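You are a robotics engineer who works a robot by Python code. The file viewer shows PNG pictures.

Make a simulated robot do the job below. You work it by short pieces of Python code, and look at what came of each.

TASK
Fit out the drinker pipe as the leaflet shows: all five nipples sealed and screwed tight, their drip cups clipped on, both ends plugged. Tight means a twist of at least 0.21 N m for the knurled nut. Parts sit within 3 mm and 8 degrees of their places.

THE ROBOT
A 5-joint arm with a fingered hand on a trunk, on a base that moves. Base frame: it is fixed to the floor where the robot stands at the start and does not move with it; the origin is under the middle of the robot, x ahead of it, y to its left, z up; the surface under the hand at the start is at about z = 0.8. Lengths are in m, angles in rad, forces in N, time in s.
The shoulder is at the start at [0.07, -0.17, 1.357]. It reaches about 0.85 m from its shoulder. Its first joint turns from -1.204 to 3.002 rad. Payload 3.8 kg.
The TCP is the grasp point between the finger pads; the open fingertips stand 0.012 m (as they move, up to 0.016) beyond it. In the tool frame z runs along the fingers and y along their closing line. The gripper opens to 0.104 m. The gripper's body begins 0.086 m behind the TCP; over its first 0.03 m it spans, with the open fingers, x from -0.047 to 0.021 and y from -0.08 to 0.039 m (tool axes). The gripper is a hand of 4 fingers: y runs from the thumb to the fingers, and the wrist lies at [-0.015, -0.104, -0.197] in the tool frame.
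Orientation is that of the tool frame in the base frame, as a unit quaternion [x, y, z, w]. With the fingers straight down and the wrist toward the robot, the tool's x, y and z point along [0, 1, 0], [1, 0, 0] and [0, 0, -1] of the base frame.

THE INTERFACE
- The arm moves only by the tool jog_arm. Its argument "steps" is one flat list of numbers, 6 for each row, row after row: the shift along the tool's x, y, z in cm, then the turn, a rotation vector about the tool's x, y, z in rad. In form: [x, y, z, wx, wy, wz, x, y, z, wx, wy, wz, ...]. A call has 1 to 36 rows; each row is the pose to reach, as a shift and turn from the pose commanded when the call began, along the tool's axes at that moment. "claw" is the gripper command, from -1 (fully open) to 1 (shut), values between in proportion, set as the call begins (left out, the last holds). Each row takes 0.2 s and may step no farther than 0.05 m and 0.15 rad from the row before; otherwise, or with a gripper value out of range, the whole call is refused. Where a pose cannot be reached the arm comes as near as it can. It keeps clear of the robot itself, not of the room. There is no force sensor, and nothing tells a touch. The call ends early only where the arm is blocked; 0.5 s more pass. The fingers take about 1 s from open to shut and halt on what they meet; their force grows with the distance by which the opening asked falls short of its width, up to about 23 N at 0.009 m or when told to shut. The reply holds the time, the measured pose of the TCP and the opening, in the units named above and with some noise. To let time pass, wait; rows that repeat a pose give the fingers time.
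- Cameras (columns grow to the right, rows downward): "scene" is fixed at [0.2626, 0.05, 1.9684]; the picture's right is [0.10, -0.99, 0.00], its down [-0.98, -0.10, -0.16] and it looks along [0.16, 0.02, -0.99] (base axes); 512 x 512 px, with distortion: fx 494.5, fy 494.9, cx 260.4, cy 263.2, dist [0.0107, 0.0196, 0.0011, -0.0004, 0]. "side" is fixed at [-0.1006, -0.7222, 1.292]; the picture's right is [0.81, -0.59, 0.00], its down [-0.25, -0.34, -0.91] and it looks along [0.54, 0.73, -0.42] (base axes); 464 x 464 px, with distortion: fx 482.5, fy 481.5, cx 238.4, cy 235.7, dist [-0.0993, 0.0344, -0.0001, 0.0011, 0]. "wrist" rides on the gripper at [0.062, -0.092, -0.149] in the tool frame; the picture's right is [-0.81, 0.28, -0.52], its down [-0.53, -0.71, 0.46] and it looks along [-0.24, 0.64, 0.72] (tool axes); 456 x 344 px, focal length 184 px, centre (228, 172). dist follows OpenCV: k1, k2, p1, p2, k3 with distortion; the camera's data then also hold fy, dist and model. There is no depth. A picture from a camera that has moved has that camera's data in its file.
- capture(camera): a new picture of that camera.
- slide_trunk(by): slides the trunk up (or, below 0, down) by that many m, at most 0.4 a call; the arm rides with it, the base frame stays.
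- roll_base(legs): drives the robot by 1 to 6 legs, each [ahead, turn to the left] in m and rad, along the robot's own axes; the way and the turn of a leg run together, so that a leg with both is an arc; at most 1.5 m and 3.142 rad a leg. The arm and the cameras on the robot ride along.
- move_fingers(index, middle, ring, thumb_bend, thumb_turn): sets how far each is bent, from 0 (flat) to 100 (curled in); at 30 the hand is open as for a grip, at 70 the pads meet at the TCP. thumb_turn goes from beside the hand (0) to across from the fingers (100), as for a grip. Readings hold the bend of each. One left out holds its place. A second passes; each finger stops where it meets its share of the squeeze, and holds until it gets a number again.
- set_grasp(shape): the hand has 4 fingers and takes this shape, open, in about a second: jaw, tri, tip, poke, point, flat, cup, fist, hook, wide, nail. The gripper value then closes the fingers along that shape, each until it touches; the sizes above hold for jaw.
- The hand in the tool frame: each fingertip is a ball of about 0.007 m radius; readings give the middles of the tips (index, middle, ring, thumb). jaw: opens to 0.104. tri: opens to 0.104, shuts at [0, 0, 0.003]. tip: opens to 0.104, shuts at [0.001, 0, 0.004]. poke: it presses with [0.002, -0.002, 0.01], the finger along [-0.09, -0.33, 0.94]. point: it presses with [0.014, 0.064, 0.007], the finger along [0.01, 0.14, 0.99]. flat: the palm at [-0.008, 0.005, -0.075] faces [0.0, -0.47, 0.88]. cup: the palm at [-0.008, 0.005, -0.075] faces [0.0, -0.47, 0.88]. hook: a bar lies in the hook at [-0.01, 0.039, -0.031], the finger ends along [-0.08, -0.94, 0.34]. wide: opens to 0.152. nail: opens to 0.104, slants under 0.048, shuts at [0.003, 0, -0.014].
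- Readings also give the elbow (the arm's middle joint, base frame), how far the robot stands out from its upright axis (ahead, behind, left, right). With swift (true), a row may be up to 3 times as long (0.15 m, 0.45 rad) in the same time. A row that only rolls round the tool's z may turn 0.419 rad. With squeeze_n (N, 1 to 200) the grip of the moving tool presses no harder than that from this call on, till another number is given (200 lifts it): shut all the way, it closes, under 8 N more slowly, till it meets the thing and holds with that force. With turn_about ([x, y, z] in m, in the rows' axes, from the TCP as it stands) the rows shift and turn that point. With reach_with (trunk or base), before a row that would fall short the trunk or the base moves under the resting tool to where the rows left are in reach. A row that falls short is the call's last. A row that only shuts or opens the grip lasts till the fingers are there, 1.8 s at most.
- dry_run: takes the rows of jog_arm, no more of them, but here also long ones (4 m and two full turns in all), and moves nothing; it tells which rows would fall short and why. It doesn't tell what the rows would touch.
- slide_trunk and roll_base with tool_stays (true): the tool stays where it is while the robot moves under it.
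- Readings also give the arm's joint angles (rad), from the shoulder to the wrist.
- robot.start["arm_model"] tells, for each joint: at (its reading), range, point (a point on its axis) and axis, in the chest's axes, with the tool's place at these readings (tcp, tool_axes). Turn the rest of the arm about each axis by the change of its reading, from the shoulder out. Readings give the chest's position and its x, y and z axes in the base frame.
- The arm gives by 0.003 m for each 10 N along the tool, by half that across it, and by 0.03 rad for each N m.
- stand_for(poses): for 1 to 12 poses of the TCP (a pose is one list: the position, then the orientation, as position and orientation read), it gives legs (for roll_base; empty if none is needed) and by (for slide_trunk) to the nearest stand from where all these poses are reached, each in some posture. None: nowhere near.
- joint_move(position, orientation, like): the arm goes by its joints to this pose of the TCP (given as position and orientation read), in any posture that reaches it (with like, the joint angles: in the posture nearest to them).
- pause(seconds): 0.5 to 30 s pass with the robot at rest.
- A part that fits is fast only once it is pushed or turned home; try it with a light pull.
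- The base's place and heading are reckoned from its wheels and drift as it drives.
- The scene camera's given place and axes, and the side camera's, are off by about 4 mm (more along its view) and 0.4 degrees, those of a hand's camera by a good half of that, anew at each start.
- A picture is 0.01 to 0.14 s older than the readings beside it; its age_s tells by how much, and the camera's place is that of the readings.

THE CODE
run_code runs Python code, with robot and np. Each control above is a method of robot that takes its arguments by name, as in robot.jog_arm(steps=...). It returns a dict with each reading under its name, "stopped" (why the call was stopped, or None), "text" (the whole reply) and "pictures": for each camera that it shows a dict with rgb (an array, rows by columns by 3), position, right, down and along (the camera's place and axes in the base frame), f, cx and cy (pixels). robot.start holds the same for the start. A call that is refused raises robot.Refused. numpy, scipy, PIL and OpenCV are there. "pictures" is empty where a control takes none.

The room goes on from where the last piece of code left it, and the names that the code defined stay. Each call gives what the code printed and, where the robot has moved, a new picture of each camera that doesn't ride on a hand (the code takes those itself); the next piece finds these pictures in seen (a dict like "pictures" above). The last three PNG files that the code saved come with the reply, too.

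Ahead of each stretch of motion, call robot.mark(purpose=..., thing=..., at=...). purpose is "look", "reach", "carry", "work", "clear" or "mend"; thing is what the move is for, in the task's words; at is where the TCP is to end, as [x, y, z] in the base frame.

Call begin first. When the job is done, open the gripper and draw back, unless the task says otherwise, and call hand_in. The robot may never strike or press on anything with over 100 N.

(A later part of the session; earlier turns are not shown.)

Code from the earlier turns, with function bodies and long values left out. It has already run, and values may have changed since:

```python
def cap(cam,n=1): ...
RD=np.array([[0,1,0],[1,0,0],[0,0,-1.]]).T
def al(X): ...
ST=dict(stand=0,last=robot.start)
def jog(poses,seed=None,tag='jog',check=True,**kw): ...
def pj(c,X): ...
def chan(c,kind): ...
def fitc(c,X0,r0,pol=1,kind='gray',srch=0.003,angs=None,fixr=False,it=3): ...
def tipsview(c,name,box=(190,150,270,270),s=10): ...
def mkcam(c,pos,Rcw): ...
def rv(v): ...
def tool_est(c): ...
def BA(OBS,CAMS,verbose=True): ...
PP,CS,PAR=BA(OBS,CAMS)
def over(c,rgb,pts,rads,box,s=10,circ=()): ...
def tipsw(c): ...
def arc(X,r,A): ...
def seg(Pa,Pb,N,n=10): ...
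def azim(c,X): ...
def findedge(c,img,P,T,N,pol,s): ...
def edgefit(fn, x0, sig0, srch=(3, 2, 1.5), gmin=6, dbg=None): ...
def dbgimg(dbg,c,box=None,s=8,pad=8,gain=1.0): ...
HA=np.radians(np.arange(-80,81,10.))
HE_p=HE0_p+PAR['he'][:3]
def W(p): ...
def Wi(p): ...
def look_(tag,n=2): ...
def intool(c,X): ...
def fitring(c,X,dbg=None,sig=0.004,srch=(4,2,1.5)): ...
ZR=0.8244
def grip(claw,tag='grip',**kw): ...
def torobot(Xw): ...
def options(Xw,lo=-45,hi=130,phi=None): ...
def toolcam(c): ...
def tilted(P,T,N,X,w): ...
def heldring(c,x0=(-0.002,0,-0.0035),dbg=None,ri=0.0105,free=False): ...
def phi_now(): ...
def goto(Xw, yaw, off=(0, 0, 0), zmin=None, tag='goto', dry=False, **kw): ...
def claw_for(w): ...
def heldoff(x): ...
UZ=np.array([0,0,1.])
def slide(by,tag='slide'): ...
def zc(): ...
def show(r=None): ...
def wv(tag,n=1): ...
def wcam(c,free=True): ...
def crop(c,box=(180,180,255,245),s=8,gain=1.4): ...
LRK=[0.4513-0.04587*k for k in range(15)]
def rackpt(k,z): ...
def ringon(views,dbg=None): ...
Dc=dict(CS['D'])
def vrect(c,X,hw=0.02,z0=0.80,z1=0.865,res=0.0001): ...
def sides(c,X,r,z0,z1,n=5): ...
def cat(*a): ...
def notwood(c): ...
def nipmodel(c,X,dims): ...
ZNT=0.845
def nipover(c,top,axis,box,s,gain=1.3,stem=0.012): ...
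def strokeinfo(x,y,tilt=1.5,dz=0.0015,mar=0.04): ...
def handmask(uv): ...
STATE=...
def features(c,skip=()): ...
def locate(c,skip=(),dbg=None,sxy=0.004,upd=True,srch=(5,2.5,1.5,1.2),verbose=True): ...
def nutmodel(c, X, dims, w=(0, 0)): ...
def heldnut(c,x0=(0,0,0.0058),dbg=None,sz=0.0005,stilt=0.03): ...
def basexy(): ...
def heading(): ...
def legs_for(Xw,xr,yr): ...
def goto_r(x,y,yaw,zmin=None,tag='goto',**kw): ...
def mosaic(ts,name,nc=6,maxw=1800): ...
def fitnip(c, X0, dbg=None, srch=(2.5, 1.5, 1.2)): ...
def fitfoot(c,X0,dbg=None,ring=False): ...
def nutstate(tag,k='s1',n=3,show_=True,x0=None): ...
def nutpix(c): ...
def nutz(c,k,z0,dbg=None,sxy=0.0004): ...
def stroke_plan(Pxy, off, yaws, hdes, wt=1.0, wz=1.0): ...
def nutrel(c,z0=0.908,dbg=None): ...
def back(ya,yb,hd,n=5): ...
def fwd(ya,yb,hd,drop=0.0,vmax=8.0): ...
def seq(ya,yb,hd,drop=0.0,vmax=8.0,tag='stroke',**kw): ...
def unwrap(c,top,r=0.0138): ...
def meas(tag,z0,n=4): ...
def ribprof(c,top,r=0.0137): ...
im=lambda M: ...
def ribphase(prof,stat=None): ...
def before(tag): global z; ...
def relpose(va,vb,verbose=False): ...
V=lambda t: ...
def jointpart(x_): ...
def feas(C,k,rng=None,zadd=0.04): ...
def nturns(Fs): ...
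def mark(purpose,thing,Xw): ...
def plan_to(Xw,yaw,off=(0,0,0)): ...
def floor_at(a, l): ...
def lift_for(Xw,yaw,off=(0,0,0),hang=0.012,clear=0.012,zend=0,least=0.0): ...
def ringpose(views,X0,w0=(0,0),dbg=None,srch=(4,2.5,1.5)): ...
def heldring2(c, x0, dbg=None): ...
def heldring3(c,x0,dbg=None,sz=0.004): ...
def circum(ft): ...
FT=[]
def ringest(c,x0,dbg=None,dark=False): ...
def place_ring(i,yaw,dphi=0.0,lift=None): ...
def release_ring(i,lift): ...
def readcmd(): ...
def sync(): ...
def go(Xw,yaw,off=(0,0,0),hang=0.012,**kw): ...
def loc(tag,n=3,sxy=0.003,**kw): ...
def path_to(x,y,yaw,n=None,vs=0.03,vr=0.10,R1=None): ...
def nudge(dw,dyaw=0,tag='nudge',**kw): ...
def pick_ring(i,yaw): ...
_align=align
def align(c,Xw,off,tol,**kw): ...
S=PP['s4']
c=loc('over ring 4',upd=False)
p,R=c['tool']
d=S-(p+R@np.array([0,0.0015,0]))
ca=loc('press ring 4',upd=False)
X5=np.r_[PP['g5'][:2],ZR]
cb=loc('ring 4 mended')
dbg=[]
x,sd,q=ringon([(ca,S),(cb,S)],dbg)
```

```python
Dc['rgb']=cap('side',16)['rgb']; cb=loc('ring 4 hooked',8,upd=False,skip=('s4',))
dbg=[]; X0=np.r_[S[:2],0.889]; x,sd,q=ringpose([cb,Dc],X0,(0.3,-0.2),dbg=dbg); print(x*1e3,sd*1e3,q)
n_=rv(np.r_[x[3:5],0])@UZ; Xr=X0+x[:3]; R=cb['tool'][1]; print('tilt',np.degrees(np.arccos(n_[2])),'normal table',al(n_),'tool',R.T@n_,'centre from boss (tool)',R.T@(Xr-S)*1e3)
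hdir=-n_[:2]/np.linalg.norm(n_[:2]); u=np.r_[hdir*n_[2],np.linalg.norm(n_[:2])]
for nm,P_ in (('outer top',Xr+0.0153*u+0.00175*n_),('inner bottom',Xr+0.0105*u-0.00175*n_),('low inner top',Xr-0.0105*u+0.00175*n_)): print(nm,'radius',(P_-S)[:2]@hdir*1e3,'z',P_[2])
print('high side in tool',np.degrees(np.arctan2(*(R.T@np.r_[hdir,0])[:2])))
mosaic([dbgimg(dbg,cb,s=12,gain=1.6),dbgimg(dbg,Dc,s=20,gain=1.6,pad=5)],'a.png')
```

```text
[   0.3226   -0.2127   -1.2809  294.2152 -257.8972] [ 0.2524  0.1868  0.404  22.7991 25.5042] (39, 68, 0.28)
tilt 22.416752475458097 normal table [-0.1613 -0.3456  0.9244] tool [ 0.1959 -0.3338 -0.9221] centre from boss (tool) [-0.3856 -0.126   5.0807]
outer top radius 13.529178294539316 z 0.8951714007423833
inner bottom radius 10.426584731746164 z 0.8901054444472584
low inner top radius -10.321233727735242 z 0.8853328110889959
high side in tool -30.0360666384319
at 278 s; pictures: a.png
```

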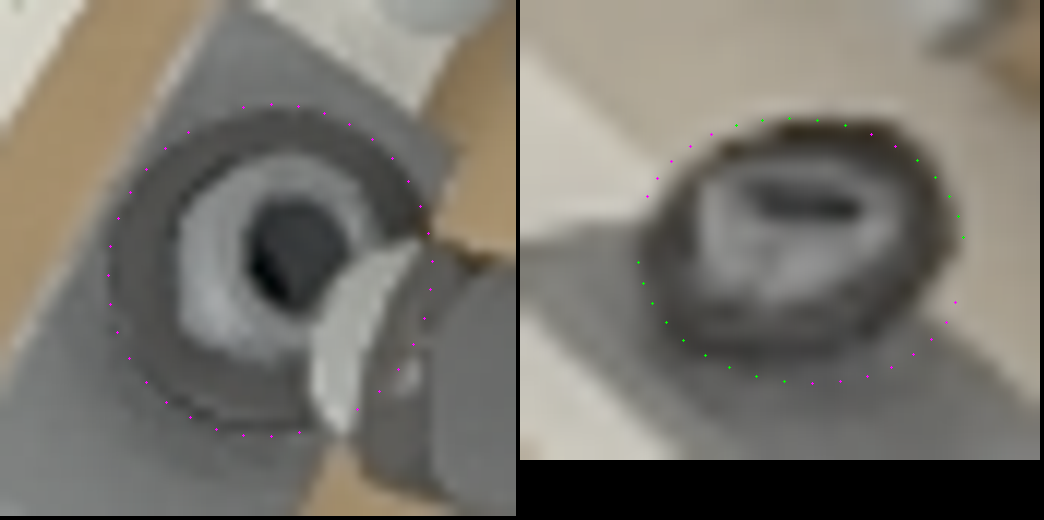

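```python
mark('mend','sealing ring 4',S); print(ST['last']['fingertips'])
z,_=align(cb,S,np.array([-0.0018,0.0042,0]),0.0008); slide(0.9005-z); show(); print(ST['last']['fingertips'])
ca=loc('press ring 4 b',upd=False); print(intool(ca,S)*1e3); Dc['rgb']=cap('side',8)['rgb']
mosaic([crop(ca,(185,180,250,245),8,1.7),vrect(Dc,S,0.03,0.865,0.915,0.00012)],'a.png')
```

```text
[[0.009, 0.0159, 0.0035], [-0.0092, 0.0161, 0.004], [-0.0252, -0.0067, -0.0552], [-0.0004, -0.0166, 0.0029]]
   off 3.8 mm [ 2.1 -2.9 36. ]
t 279.5 table [ 0.5188 -0.0028  0.9017] zc 0.9005 dz 1.2 yaw_t 95.1 rad [ 0.003 -0.001  0.005] w 0.0203 bend [63.0, 65.0, 95.0, 62.0, 100.0]
[[0.009, 0.0159, 0.0035], [-0.0086, 0.015, 0.0032], [-0.0252, -0.0067, -0.0552], [-0.0004, -0.0166, 0.0029]]
[-3.0198  3.3073  9.369 ]
at 280 s; pictures: scene, side, a.png
```

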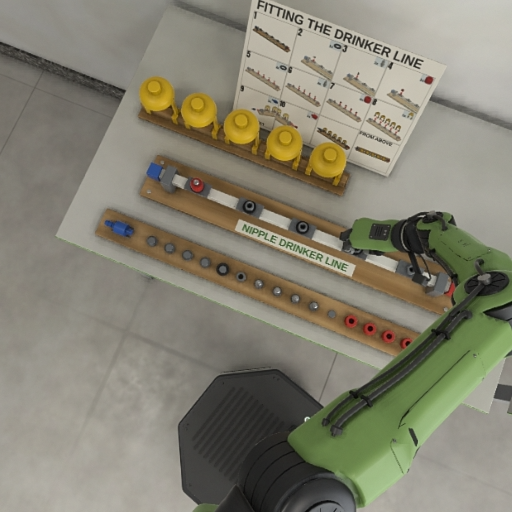

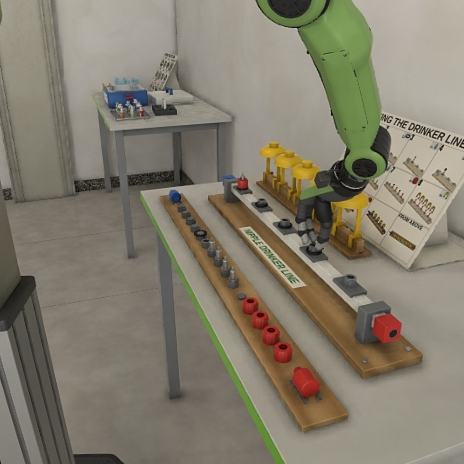

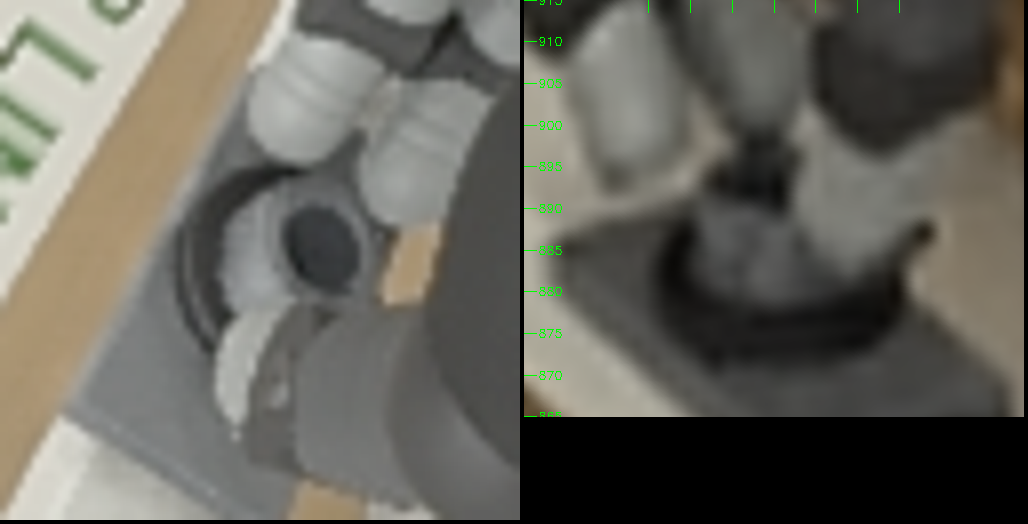

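```python
mark('clear','sealing ring 4',S+[0,0,0.04]); slide(0.022); cb=loc('ring 4 left'); dbg=[]; x,sd,q=ringon([(ca,S),(cb,S)],dbg); print('ring 4',np.round(x*1e3,1),q)
def pick_ring(i,yaw):
    X=np.r_[PP[f'g{i}'][:2],ZR]; mark('reach',f'sealing ring {i}',X); G=np.array([0.0,0.0003,0.0047])
    go(X,yaw,G,claw=claw_for(0.044))
    if zc()>0.93: slide(0.87-zc())
    c=loc(f'over r{i}'); z,_=align(c,X,G,0.0013); slide(ZR+G[2]-z)
    c=loc(f'r{i} down',upd=False); v=intool(c,X); print('   ring in tool',np.round(v*1e3,1))
    if np.linalg.norm(v[:2]-G[:2])>0.0028 or abs(v[2]-G[2])>0.0017: raise RuntimeError('not centred')
    grip(claw_for(0.020),squeeze_n=6); STATE[f'r{i}']='gone'; print('   grip',ST['last']['grip_width'])
    if not 0.020<ST['last']['grip_width']<0.029: raise RuntimeError('grip')
    return v[2]
def ringest(c,x0,dbg=None,dark=False):
    f=[tuple(np.ravel(t)) for t in FT]; f=np.array(list(dict.fromkeys(f))).reshape(-1,4,3)[-3:].mean(0); cc_,rr=circum(f)
    x,sd,q=heldring3(c,x0,dbg=dbg,sz=0.003); h=heldoff(x); v=h-HE_p; v/=v[2]; sz=max(sd[2],0.0007)
    w=np.array([1/sz**2,(v[0]**2+v[1]**2)/0.0008**2,1/0.0012**2]); t=np.array([0,((cc_[:2]-h[:2])@v[:2])/(v[:2]@v[:2]),ZPRI-h[2]])
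    out=h+v*(w@t/w.sum()-0.0007); print('   ring picture',np.round(h*1e3,1),'fingers',np.round(cc_*1e3,1),'->',np.round(out*1e3,1),'tilt',np.round(x[3:5],3),q)
    return out,x,q
ZPRI=pick_ring(5,70)
options(PP['s5'],-20,50,phi=np.radians(-13))
```

```text
ring 4 [  0.6  -0.5 881.2] (32, 68, 0.14)
   off 0.5 mm [-0.2 -0.4 42.2]
   ring in tool [ 0.5 -0.7  4. ]
   grip 0.0249
robot xy [ 0.1787 -0.5869] phi 60 -20:0.578 -15:0.570 -10:0.561 -5:0.552 0:0.543 5:0.533 10:0.524 15:0.515 20:0.506 25:0.497 30:0.488
at 288 s; pictures: scene, side
```

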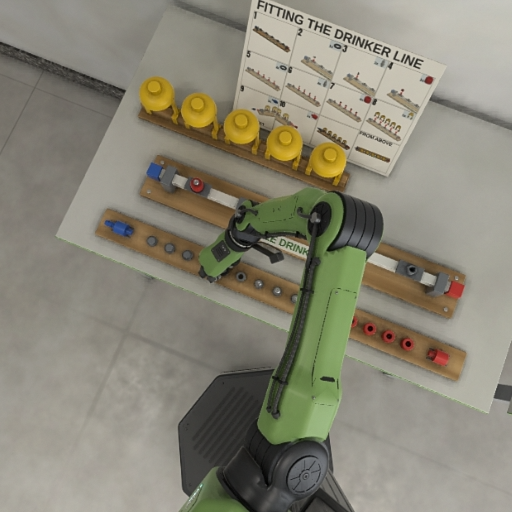

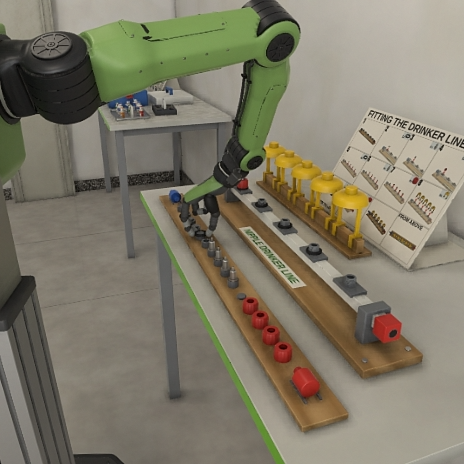

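```python
ims=place_ring(5,23,-13,lift=0.23); show(); print(ST['last']['fingertips'])
```

```text
ring picture [ 0.5 -0.5  4.5] fingers [-0.3 -0.6  3.7] -> [ 0.8 -0.9  3.8] tilt [0.01  0.005] (73, 75, 0.1)
   ring picture [ 0.3 -0.7  3.8] fingers [-0.3 -0.7  3.6] -> [ 0.5 -1.   3.2] tilt [-0.006  0.023] (74, 75, 0.1)
   off 1.5 mm [ 1.  -1.1 46. ]
   low ring [ 0.3 -0.9] was [ 0.4 -0.8  3.5] (33, 46, 0.11)
   off 0.4 mm [ 0.4 -0.1  5.4]
t 297.4 table [ 0.5217 -0.1295  0.8899] zc 0.8913 dz -1.4 yaw_t 82.7 rad [ 0.005  0.003 -0.   ] w 0.023 bend [61.0, 62.0, 100.0, 60.0, 100.0]
[[0.0088, 0.0179, 0.0034], [-0.0089, 0.0181, 0.0044], [-0.0247, -0.0039, -0.0649], [0.0004, -0.0215, 0.0024]]
at 297 s; pictures: scene, side, a.png
```

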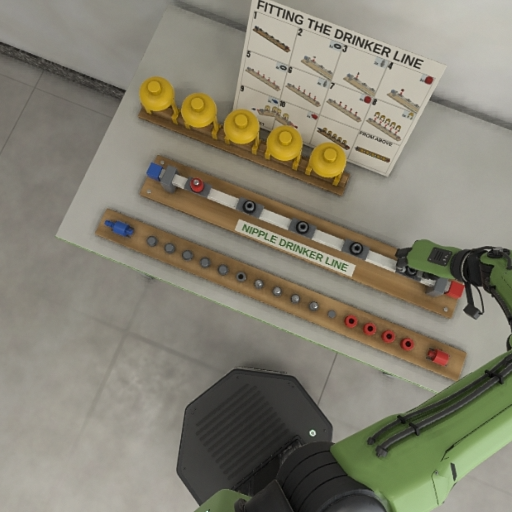

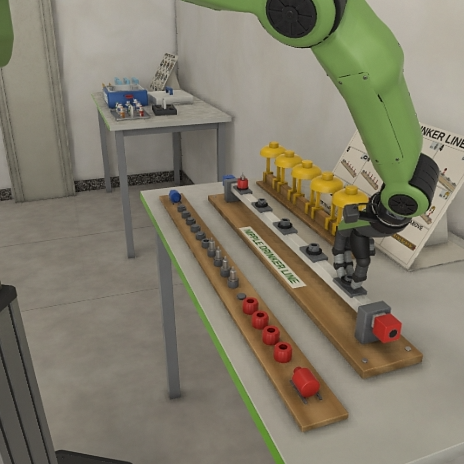

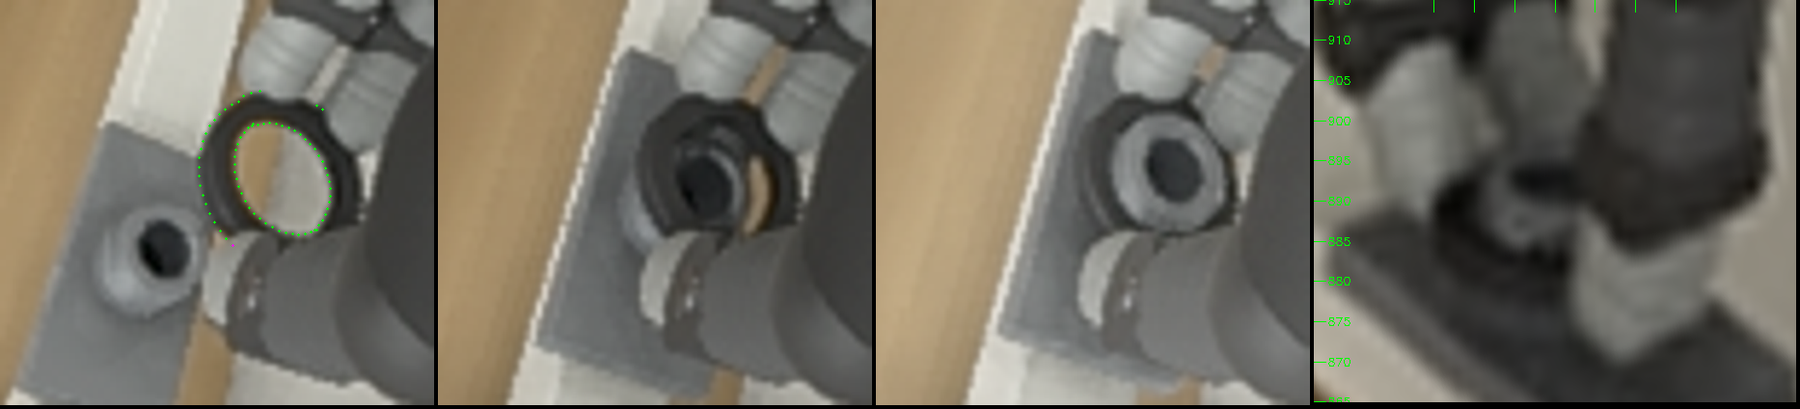

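```python
ims,ok=release_ring(5,0.028); mosaic(ims,'a.png')
for i in range(2,6):
    print(f'p{i}',end=' '); options(rackpt(4+i,0.84),-20,70); print(f's{i}',end=' '); options(PP[f's{i}'],-20,70)
```

```text
ring on saddle 5 [ -0.    0.3 881.2] (50, 68, 0.12) OK
p2 robot xy [ 0.3663 -0.3029] phi 60 -15:0.364 -10:0.360 -5:0.361 0:0.364 5:0.369 10:0.374 15:0.379 20:0.383 25:0.385 30:0.387 35:0.388 40:0.388 45:0.388 50:0.387 55:0.385 60:0.382 65:0.380 70:0.377
s2 robot xy [ 0.5137 -0.3903] phi 60 -10:0.359 -5:0.344 0:0.332 5:0.323 10:0.314 15:0.306 20:0.297 25:0.288 30:0.279 35:0.268 40:0.255 45:0.240 50:0.224 55:0.203 60:0.177 65:0.136
p3 robot xy [ 0.3266 -0.3259] phi 60 -15:0.382 -10:0.391 -5:0.400 0:0.408 5:0.415 10:0.420 15:0.424 20:0.426 25:0.428 30:0.429 35:0.429 40:0.429 45:0.427 50:0.426 55:0.424 60:0.422 65:0.420 70:0.418
s3 robot xy [ 0.4015 -0.4552] phi 60 -20:0.417 -15:0.417 -10:0.417 -5:0.417 0:0.417 5:0.417 10:0.416 15:0.414 20:0.411 25:0.407 30:0.403 35:0.398 40:0.393 45:0.387 50:0.381 55:0.374 60:0.368 65:0.362 70:0.356
p4 robot xy [ 0.287  -0.3489] phi 60 -20:0.451 -15:0.457 -10:0.461 -5:0.464 0:0.466 5:0.467 10:0.468 15:0.468 20:0.467 25:0.467 30:0.465 35:0.464 40:0.462 45:0.460 50:0.458
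s4 robot xy [ 0.2892 -0.5202] phi 60 -20:0.508 -15:0.508 -10:0.507 -5:0.505 0:0.501 5:0.497 10:0.493 15:0.488 20:0.482 25:0.476 30:0.470 35:0.464 40:0.458 45:0.451 50:0.445
p5 robot xy [ 0.2473 -0.3719] phi 60 -20:0.724 -15:0.575 -10:0.543 -5:0.529 0:0.521 5:0.515 10:0.510 15:0.506 20:0.503 25:0.499 30:0.496 35:0.493
s5 robot xy [ 0.177  -0.5852] phi 60 -20:0.581 -15:0.571 -10:0.562 -5:0.553 0:0.544 5:0.535 10:0.526 15:0.517 20:0.507 25:0.498 30:0.489
at 300 s; pictures: scene, side, a.png
```

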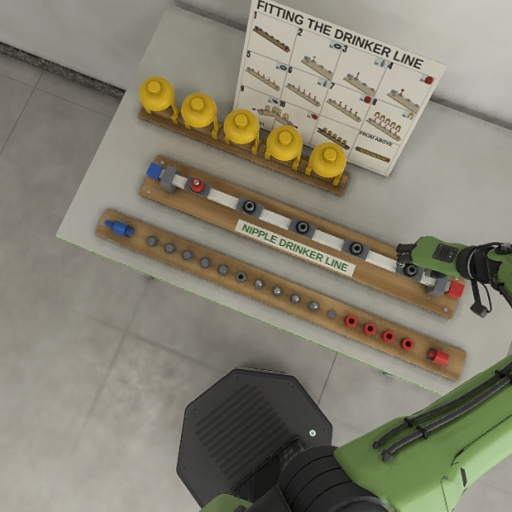

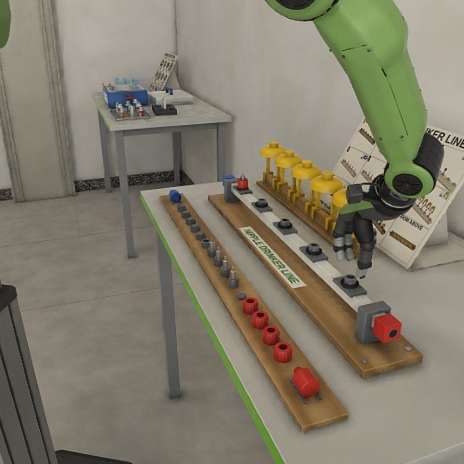

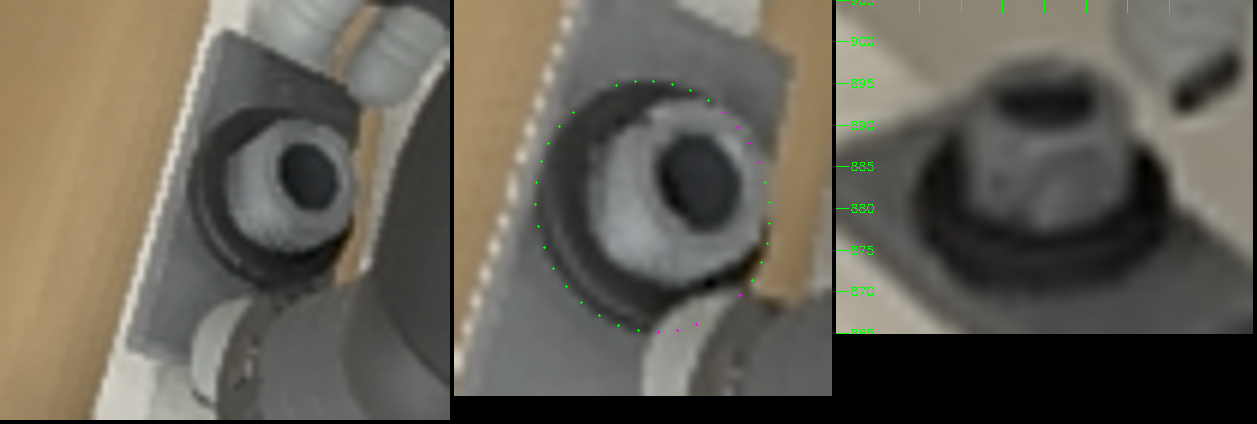

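```python
GRIP_P=np.array([0.0002,-0.0007,0.0033])
def pick_nip(i,yaw):
    X=rackpt(4+i,0.838); mark('reach',f'nipple {i}',X)
    go(X,yaw,GRIP_P,claw=claw_for(0.028))
    if zc()>0.93: slide(0.88-zc())
    c=loc(f'over p{i}'); Xt=fitc(c,rackpt(4+i,ZNT),0.00595,-1,srch=0.0015)[0]; X[:2]=0.5*(X+Xt)[:2]
    z,_=align(c,X,GRIP_P,0.0009); slide(0.8413-z)
    c=loc(f'p{i} down',upd=False); Xt=fitc(c,rackpt(4+i,ZNT),0.00595,-1,srch=0.0015)[0]; v=intool(c,Xt); print('   nipple top in tool',np.round(v*1e3,1))
    if np.linalg.norm(v[:2]-GRIP_P[:2])>0.002 or abs(v[2]+0.0037)>0.0018: raise RuntimeError('not centred')
    grip(1,squeeze_n=6); STATE[f'p{i}']='gone'; print('   grip',ST['last']['grip_width'],ST['last']['fingertips'])
    return v
def stemfit(c,v,dbg=None):
    t=toolcam(c); g=chan(c,'gray'); X=RD@np.r_[v[:2],v[2]+0.0313]; az=azim(t,X); B=np.radians(np.arange(-60,41,7.))
    def fn(x): return [(t,g,*arc(X+[x[0],x[1],0],0.005,az+B),-1)]
    x,sd,q=edgefit(fn,[0,0],[.001,.001],dbg=dbg,srch=(1.8,1.2,1.0),gmin=8); return np.r_[v[0]+x[1],v[1]+x[0]],q
def holelow(c,S,dbg=None):
    g=chan(c,'gray'); az=azim(c,S); A1=np.radians(np.arange(-70,51,10.))
    def fn(x):
        X=S+[x[0],x[1],0]; return [(c,g,*arc(X,0.00575,az+A1),1),(c,g,*arc(np.r_[X[:2],0.8834],0.0099,az+HA),-1)]
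    x,sd,q=edgefit(fn,[0,0],[.001,.001],dbg=dbg,srch=(2,1.2,1)); return S+[x[0],x[1],0],q
def nip_low(i,v,yaw):
    S=PP[f's{i}']; mark('carry',f'nipple {i}',S+[0,0,0.0145]); HP=np.r_[0.5*(v[:2]+[0.0002,-0.0009])+[-0.0002,0.0003],0]
    slide(lift_for(S,yaw,hang=0.028,clear=0.008,zend=0.95,least=0.03)); go(S,yaw,HP,hang=0.028)
    if zc()>0.98: slide(0.952-zc())
    c=loc(f'p over s{i}',4); Xh=0.5*(fitc(c,S,0.00575)[0]+S); z,_=align(c,Xh,HP,0.0008); slide(0.8928+0.0313+v[2]+0.0035-z)
    return HP
def nip_check(i,v,HP):
    S=PP[f's{i}']; c=loc(f'p low s{i}',6,upd=False); d1=[];d2=[]; Xh,q=holelow(c,S,d1); st,q2=stemfit(c,np.r_[HP[:2],v[2]],d2)
    print('   hole in tool',np.round(intool(c,Xh)*1e3,1),q,'model',np.round(intool(c,S)*1e3,1),'stem',np.round(st*1e3,1),q2,'expected',np.round(HP*1e3,1))
    Dc['rgb']=cap('side',12)['rgb']
    return c,Xh,st,[dbgimg(d1+d2,c,(190,195,240,240),10,gain=1.4),vrect(Dc,S,0.025,0.87,0.925,0.00012)]
v=pick_nip(2,15); HP=nip_low(2,v,5); c,Xh,st,ims=nip_check(2,v,HP); mosaic(ims,'a.png')
```

```text
Traceback (most recent call last):
  File "code94", line 33, in <module>
    v=pick_nip(2,15); HP=nip_low(2,v,5); c,Xh,st,ims=nip_check(2,v,HP); mosaic(ims,'a.png')
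  File "code94", line 5, in pick_nip
    go(X,yaw,GRIP_P,claw=claw_for(0.028))
    ~~^^^^^^^^^^^^^^^^^^^^^^^^^^^^^^^^^^^
  File "code85", line 10, in go
    if gap<0.006: raise RuntimeError('path too low %.3f'%gap)
                  ^^^^^^^^^^^^^^^^^^^^^^^^^^^^^^^^^^^^^^^^^^^
RuntimeError: path too low -0.021
at 300 s; pictures: scene, side
```

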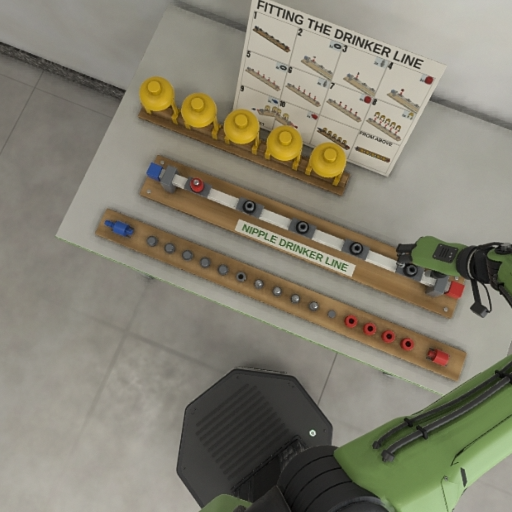

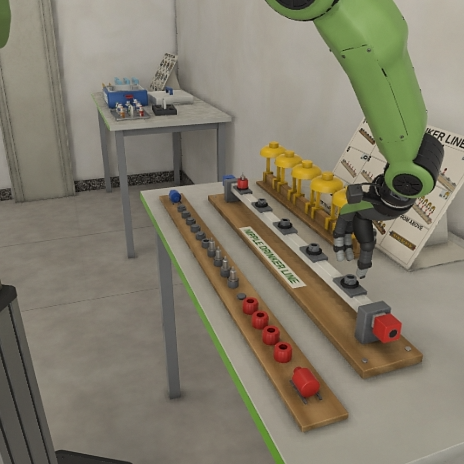

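```python
CUPS=[(0.683,0.555-0.1055*i) for i in range(5)]; CUPSTATE=['rail']*5
def floor_at(a,l,rh=0.04):
    z=0.815; near=lambda a0,l0,r:np.hypot(a-a0,l-l0)<r+rh
    if abs(a-0.523)<0.016+rh and -0.26<l<0.52: z=0.879
    for i in range(1,6):
        s=al(PP[f's{i}']); st=STATE[f's{i}']
        if near(s[0],s[1],0.015): z=max(z,0.893 if st<2 else 0.921)
        if st>=4 and near(s[0],s[1],0.04): z=max(z,1.0)
        if near(0.374,LRK[i-1],0.015): z=max(z,0.827)
        if near(0.374,LRK[4+i],0.011): z=max(z,0.855 if STATE[f'p{i}']=='rack' else 0.827)
        if near(0.374,LRK[9+i],0.014): z=max(z,0.833)
        if CUPSTATE[i-1]=='rail' and near(*CUPS[i-1],0.04): z=max(z,0.947)
    for l0 in (0.389+0.072,-0.1296-0.072):
        if near(0.523,l0,0.022): z=max(z,0.897)
    if near(0.374,0.532,0.03) or near(0.374,-0.27,0.03): z=max(z,0.843)
    return z
o,sd,P=plan_to(rackpt(6,0.84),15); print(np.round([(a,l,z,z-0.012-floor_at(a,l)) for a,l,z in P],3))
v=pick_nip(2,15); HP=nip_low(2,v,5); c,Xh,st,ims=nip_check(2,v,HP); mosaic(ims,'a.png')
```

```text
[[ 0.515 -0.112  0.912  0.007]
 [ 0.504 -0.089  0.906  0.001]
 [ 0.49  -0.061  0.903  0.012]
 [ 0.474 -0.028  0.904  0.013]
 [ 0.457  0.006  0.912  0.085]
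 [ 0.44   0.041  0.925  0.098]
 [ 0.423  0.076  0.945  0.078]
 [ 0.407  0.108  0.97   0.103]
 [ 0.393  0.136  0.997  0.13 ]
 [ 0.382  0.16   1.022  0.155]
 [ 0.374  0.176  1.04   0.173]]
Traceback (most recent call last):
  File "code95", line 19, in <module>
    v=pick_nip(2,15); HP=nip_low(2,v,5); c,Xh,st,ims=nip_check(2,v,HP); mosaic(ims,'a.png')
  File "code94", line 5, in pick_nip
    go(X,yaw,GRIP_P,claw=claw_for(0.028))
    ~~^^^^^^^^^^^^^^^^^^^^^^^^^^^^^^^^^^^
  File "code85", line 10, in go
    if gap<0.006: raise RuntimeError('path too low %.3f'%gap)
                  ^^^^^^^^^^^^^^^^^^^^^^^^^^^^^^^^^^^^^^^^^^^
RuntimeError: path too low 0.001
at 300 s; pictures: scene, side
```

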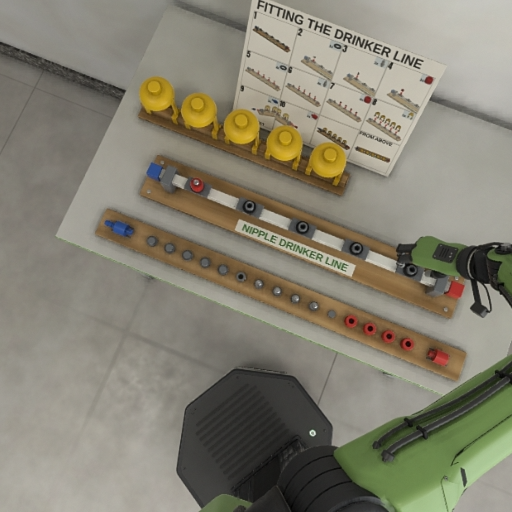

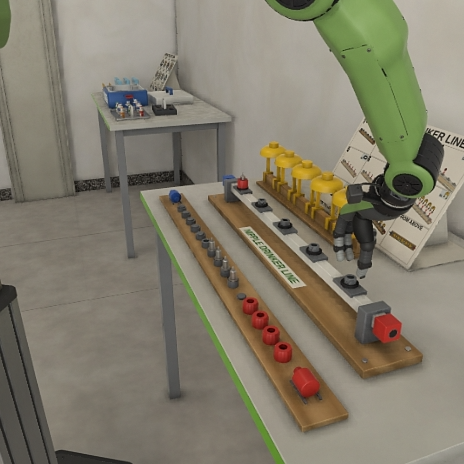

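```python
def go(Xw,yaw,off=(0,0,0),hang=0.012,**kw):
    sync(); o,sd,P=plan_to(Xw,yaw,off); gap=min(z-hang-floor_at(a,l) for a,l,z in P)
    if gap<0.006:
        print('   extra lift %.3f'%(0.012-gap)); slide(0.012-gap); sync(); o,sd,P=plan_to(Xw,yaw,off)
    return jog(o,sd,'goto',**kw)
v=pick_nip(2,15); HP=nip_low(2,v,5); c,Xh,st,ims=nip_check(2,v,HP); mosaic(ims,'a.png')
```

```text
extra lift 0.011
   off 1.5 mm [ 0.8  1.1 39.7]
   nipple top in tool [ 0.3 -0.7 -3.7]
   grip 0.0043 [[0.0092, 0.0099, 0.0042], [-0.0095, 0.0054, 0.0041], [-0.0247, -0.0066, -0.0586], [0.0, -0.0108, 0.0034]]
   off 0.3 mm [-0.1  0.2 55.9]
   hole in tool [-0.6 -0.1 31.4] (20, 30, 0.2) model [-0.5 -0.3 31.4] stem [0.9 1.2] (15, 15, 0.04) expected [ 0.1 -0.5  0. ]
at 313 s; pictures: scene, side, a.png
```

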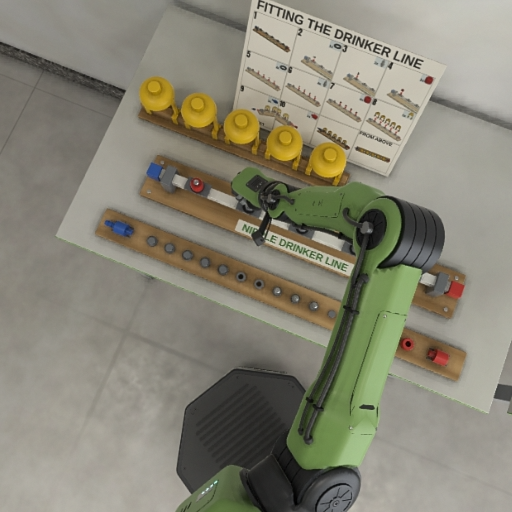

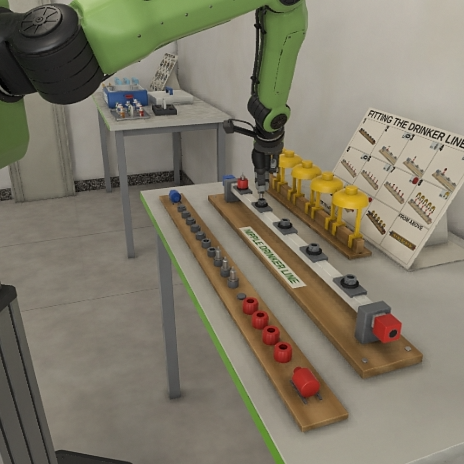

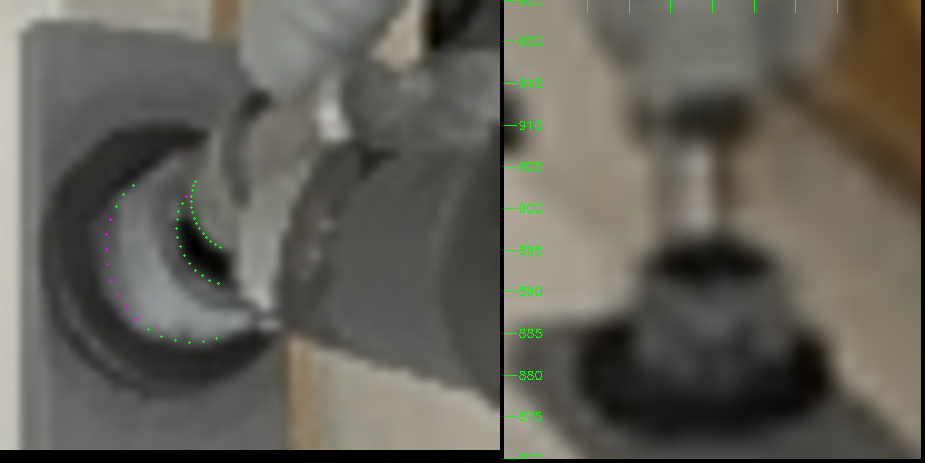

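```python
print('nipple 1 stem fit',stemfit(wcam(V('p low s1')),np.array([0,-0.0006,-0.0037])))
p,R=c['tool']; dz=nudge(Xh-(p+R@np.r_[st,0])); print(dz)
HP=np.r_[st,0]; c,Xh,st,ims=nip_check(2,v,HP); mosaic(ims,'a.png')
```

```text
nipple 1 stem fit (array([-0.0008, -0.0007]), (15, 15, 0.04))
-0.0012446899452306925
   hole in tool [ 1.7  1.6 30. ] (21, 30, 0.22) model [ 1.8  1.8 30. ] stem [1.1 1.3] (15, 15, 0.02) expected [0.9 1.2 0. ]
at 313 s; pictures: scene, side, a.png
```

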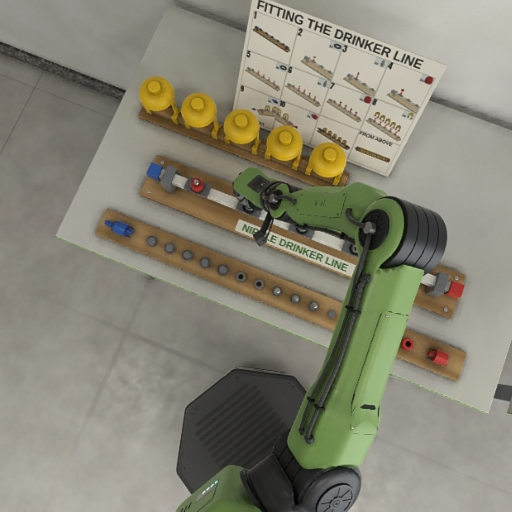

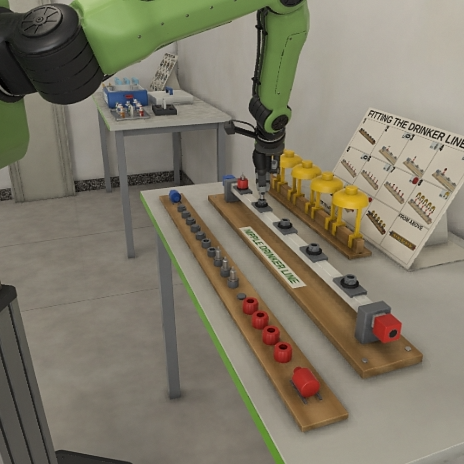

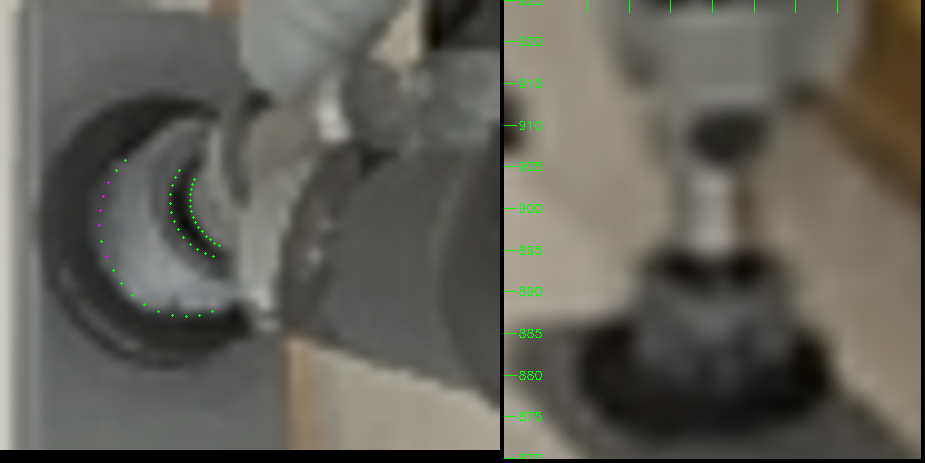

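```python
def nip_insert(i,v,c,nxt=None):
    S=PP[f's{i}']; slide(0.9060+(-0.0037-v[2])*-1-c['tool'][0][2]); c1=loc(f'p in s{i}',upd=False); print('   in: tcp z %.4f'%c1['tool'][0][2],ST['last']['fingertips'])
    mark('clear',f'nipple {i}',S+[0,0,0.06]); grip(claw_for(0.028 if nxt is not None else 0.044)); c2=loc(f'p{i} released',upd=False); STATE[f's{i}']=2
    Xt,r,e=fitc(c2,S+[0,0,0.0182],0.00595,-1,srch=0.002); print('   top off axis',np.round(c2['tool'][1].T@(Xt-S)*1e3,1)[:2],round(r*1e3,1))
    slide(max(0.035,lift_for(*nxt)) if nxt is not None else 0.04); Dc['rgb']=cap('side',12)['rgb']
    return [crop(c1,(190,190,245,240),7),crop(c2,(190,190,245,240),7),vrect(Dc,S,0.025,0.87,0.925,0.00015)]
ims=nip_insert(2,v,c,(rackpt(7,0.84),15)); mosaic(ims,'a.png')
```

```text
in: tcp z 0.9070 [[0.0092, 0.0099, 0.0042], [-0.0092, 0.0033, 0.003], [-0.025, -0.0064, -0.0633], [-0.0004, -0.01, 0.0028]]
   top off axis [0.4 0.6] 5.0
at 317 s; pictures: scene, side, a.png
```

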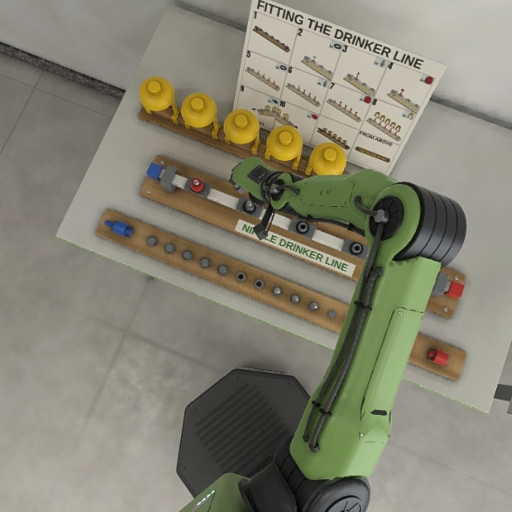

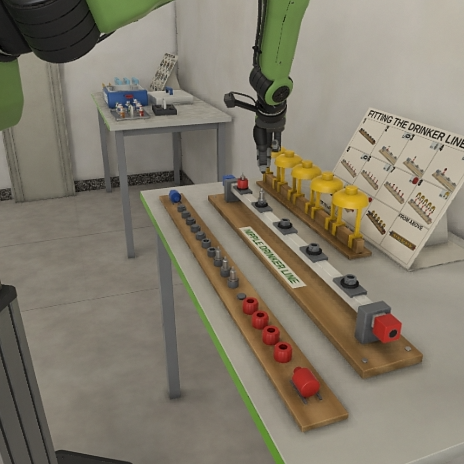

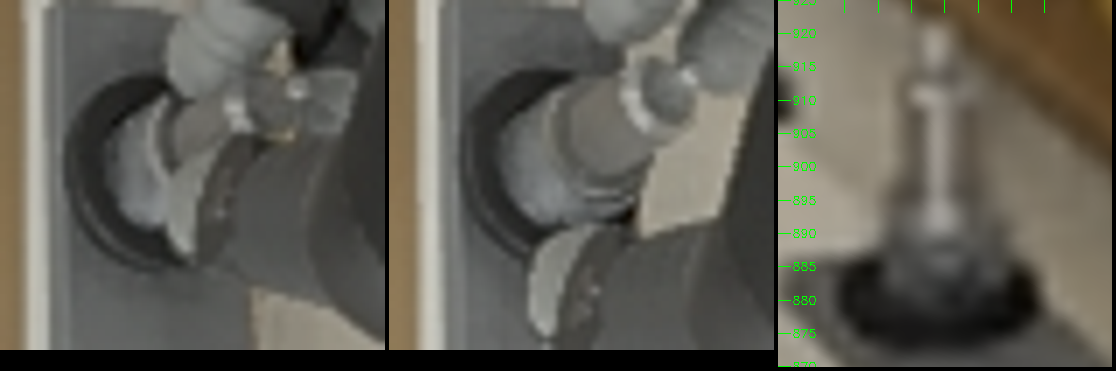

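```python
def nip_low(i,v,yaw):
    S=PP[f's{i}']; mark('carry',f'nipple {i}',S+[0,0,0.0145]); HP=np.array([0.0007,0.0004,0])
    slide(lift_for(S,yaw,hang=0.028,clear=0.008,zend=0.94,least=0.03)); go(S,yaw,HP,hang=0.028)
    c=loc(f'p over s{i}',4); Xh=0.5*(fitc(c,S,0.00575)[0]+S); z,_=align(c,Xh,HP,0.003); slide(0.8928+0.0313+v[2]+0.004-z)
    return HP
def do_nip(i,ypick,yplace,nxt):
    v=pick_nip(i,ypick); HP=nip_low(i,v,yplace)
    for k in range(4):
        c,Xh,st,ims=nip_check(i,v,HP); p,R=c['tool']; HP=np.r_[st,0]; d=0.5*(Xh+PP[f's{i}'])-(p+R@np.r_[st+[0.0004,0.0002],0]); e=np.linalg.norm(d[:2]); print('   miss %.1f mm'%(e*1e3))
        if e<0.00075: break
        if e>0.005 or k==3: mosaic(ims,'a.png'); raise RuntimeError('stem')
        nudge(d)
    ims+=nip_insert(i,v,c,nxt); mosaic(ims,'a.png')
do_nip(3,15,15,(rackpt(8,0.84),15))
```

```text
off 1.0 mm [ 0.8 -0.6 37.3]
   nipple top in tool [-0.4 -0.3 -3.6]
   grip 0.0027 [[0.0099, 0.0046, 0.0042], [-0.0096, 0.0075, 0.0036], [-0.025, -0.0071, -0.0604], [-0.0005, -0.0119, 0.0032]]
   off 1.8 mm [-1.2  1.1 46.5]
   hole in tool [-0.   1.  31.5] (26, 30, 0.26) model [-0.2  1.4 31.5] stem [-1. -0.] (15, 15, 0.02) expected [0.7 0.4 0. ]
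   miss 1.3 mm
   hole in tool [-1.1  0.3 32.3] (29, 30, 0.18) model [-1.2  0.6 32.3] stem [-1.1 -0.2] (15, 15, 0.01) expected [-1. -0.  0.]
   miss 0.7 mm
   in: tcp z 0.9071 [[0.0099, 0.0046, 0.0042], [-0.0096, 0.0075, 0.0036], [-0.0249, -0.0052, -0.0647], [-0.0005, -0.0119, 0.0032]]
   top off axis [-0.7  1.2] 6.5
at 330 s; pictures: scene, side, a.png
```

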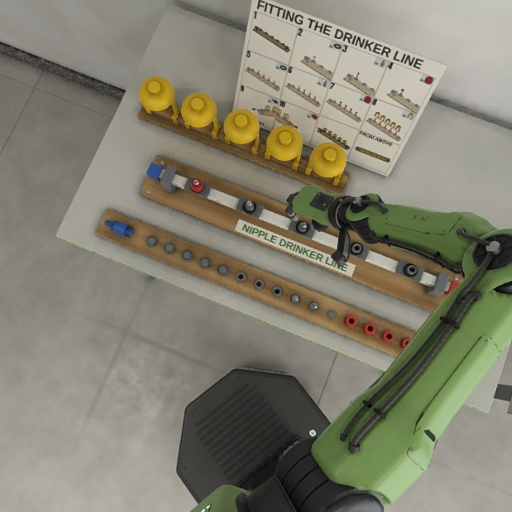

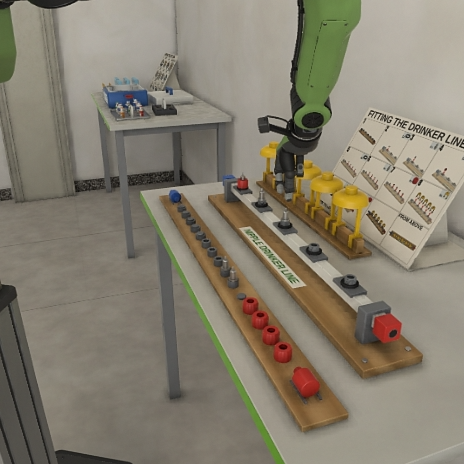

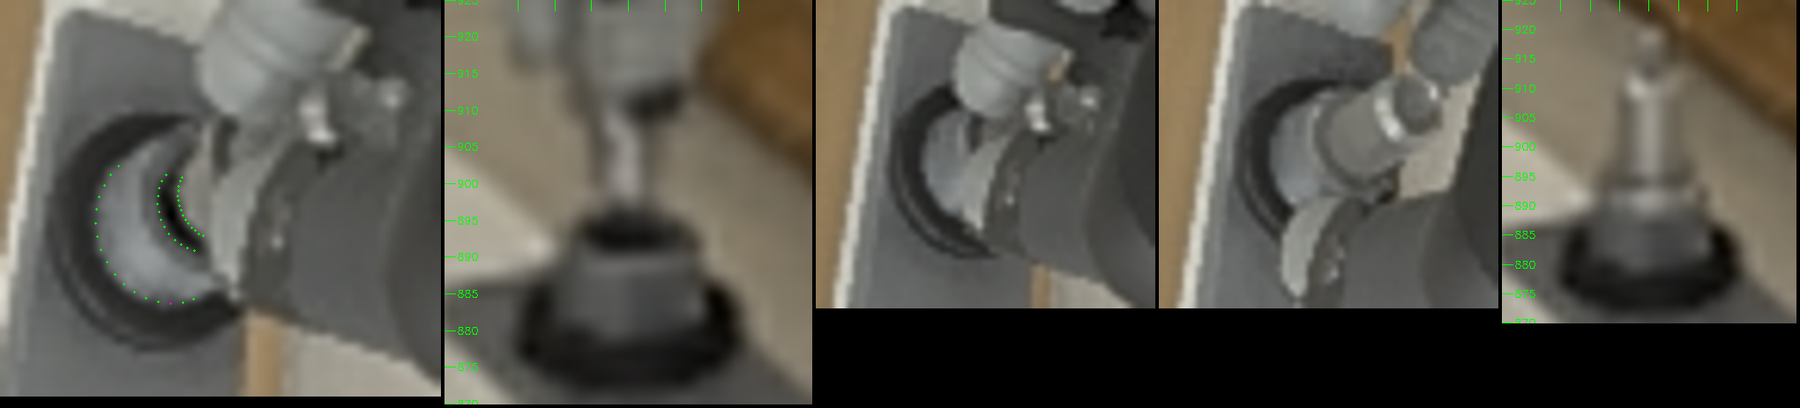

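```python
do_nip(4,20,25,(rackpt(9,0.84),20))
```

```text
off 0.3 mm [ 0.2  0.1 61.6]
   nipple top in tool [ 0.8 -0.3 -3.1]
   grip 0.0025 [[0.0088, 0.0074, 0.004], [-0.0093, 0.0071, 0.0044], [-0.0247, -0.007, -0.0583], [0.0001, -0.0107, 0.0023]]
   off 1.2 mm [ 1.2  0.7 48.4]
   hole in tool [ 1.   0.8 32.5] (25, 30, 0.22) model [ 1.4  0.9 32.5] stem [-0.4  0.5] (15, 15, 0.09) expected [0.7 0.4 0. ]
   miss 1.1 mm
   hole in tool [ 0.7  1.5 31. ] (25, 30, 0.19) model [ 0.9  1.3 31. ] stem [-0.3  0.7] (15, 15, 0.02) expected [-0.4  0.5  0. ]
   miss 0.8 mm
   hole in tool [-0.8  1.  31. ] (25, 30, 0.2) model [-0.2  0.9 31. ] stem [-0.5  0.6] (15, 15, 0.07) expected [-0.3  0.7  0. ]
   miss 0.5 mm
   in: tcp z 0.9072 [[0.0086, 0.0066, 0.0034], [-0.0091, 0.0054, 0.0039], [-0.025, -0.0043, -0.0649], [0.0002, -0.0105, 0.0038]]
   top off axis [-0.2  0.9] 5.7
at 343 s; pictures: scene, side, a.png
```

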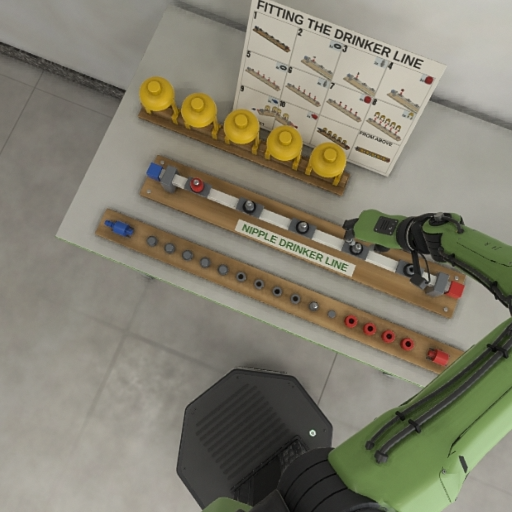

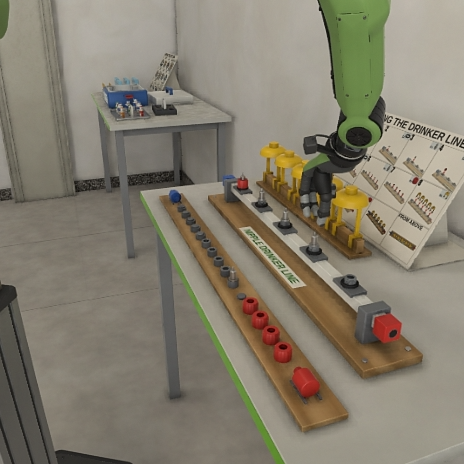

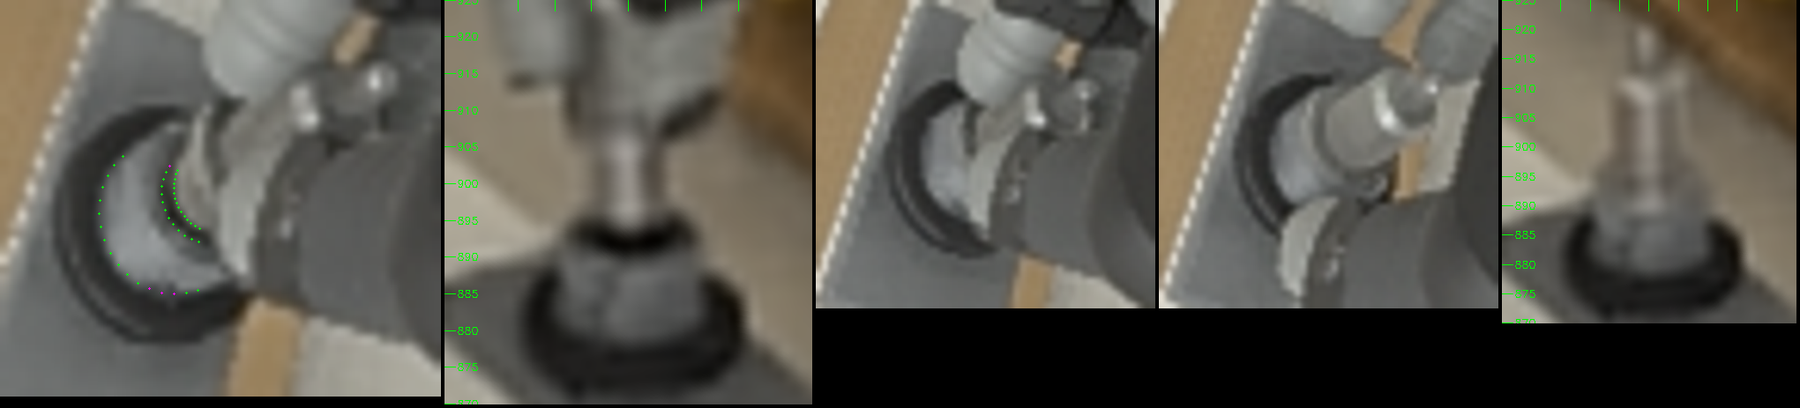

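```python
do_nip(5,20,22,None)
ysr=np.arange(-0.27,-0.42,-0.025); print('     ',ysr)
for x in np.arange(0.42,0.35,-0.01):
    print(f'{x:.3f}',' '.join('%4.0f..%3.0f %.3f|'%strokeinfo(x,y,3.5,0.002,0.05) for y in ysr))
```

```text
off 0.2 mm [ 0.5 -0.3 87.4]
   nipple top in tool [ 0.3 -0.6 -2.8]
   grip 0.0019 [[0.009, 0.0082, 0.0054], [-0.009, 0.0093, 0.0037], [-0.0247, -0.0069, -0.0606], [-0.0013, -0.0092, 0.0032]]
   off 0.7 mm [ 0.6 -0.5 46.1]
   hole in tool [ 2.  -0.3 32.8] (29, 30, 0.13) model [ 2.1 -0.1 32.8] stem [-1.4  2.3] (15, 15, 0.06) expected [0.7 0.4 0. ]
   miss 4.0 mm
   hole in tool [-1.4  2.2 30.5] (29, 30, 0.08) model [-1.5  2.4 30.5] stem [-1.6  2.1] (15, 15, 0.01) expected [-1.4  2.3  0. ]
   miss 0.3 mm
   in: tcp z 0.9062 [[0.0096, 0.008, 0.0061], [-0.009, 0.0093, 0.0037], [-0.0248, -0.0044, -0.0634], [-0.0001, -0.0092, 0.0027]]
   top off axis [-0.6  0.6] 6.0
      [-0.27  -0.295 -0.32  -0.345 -0.37  -0.395]
0.420   -8.. 55 0.318|  -12.. 55 0.336|  -15.. 55 0.351|  -15.. 52 0.364|  -18.. 48 0.375|  -20.. 40 0.384|
0.410  -10.. 62 0.324|  -12.. 60 0.344|  -15.. 58 0.360|  -18.. 52 0.373|  -20.. 48 0.384|  -20.. 42 0.392|
0.400  -10.. 65 0.334|  -12.. 62 0.353|  -15.. 60 0.368|  -18.. 55 0.381|  -20.. 48 0.392|  -22.. 42 0.401|
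0.390  -10.. 68 0.343|  -15.. 65 0.362|  -18.. 62 0.377|  -20.. 55 0.390|  -20.. 48 0.401|  -22.. 40 0.410|
0.380   10.. 70 0.352|   58..120 0.360|    5.. 62 0.385|    0.. 55 0.398|  -22.. 48 0.409|  -25.. 40 0.418|
0.370   65..120 0.350|   58..118 0.371|   10.. 65 0.393|    5.. 58 0.406|   -2.. 50 0.416|   -8.. 42 0.424|
0.360   62..120 0.362|   55..115 0.381|   12.. 68 0.401|    5.. 58 0.413|    0.. 50 0.423|   -8.. 45 0.431|
0.350   58..120 0.373|   18.. 78 0.393|   12.. 70 0.407|    5.. 60 0.419|   -2.. 52 0.429|   -8.. 45 0.437|
at 356 s; pictures: scene, side, a.png
```

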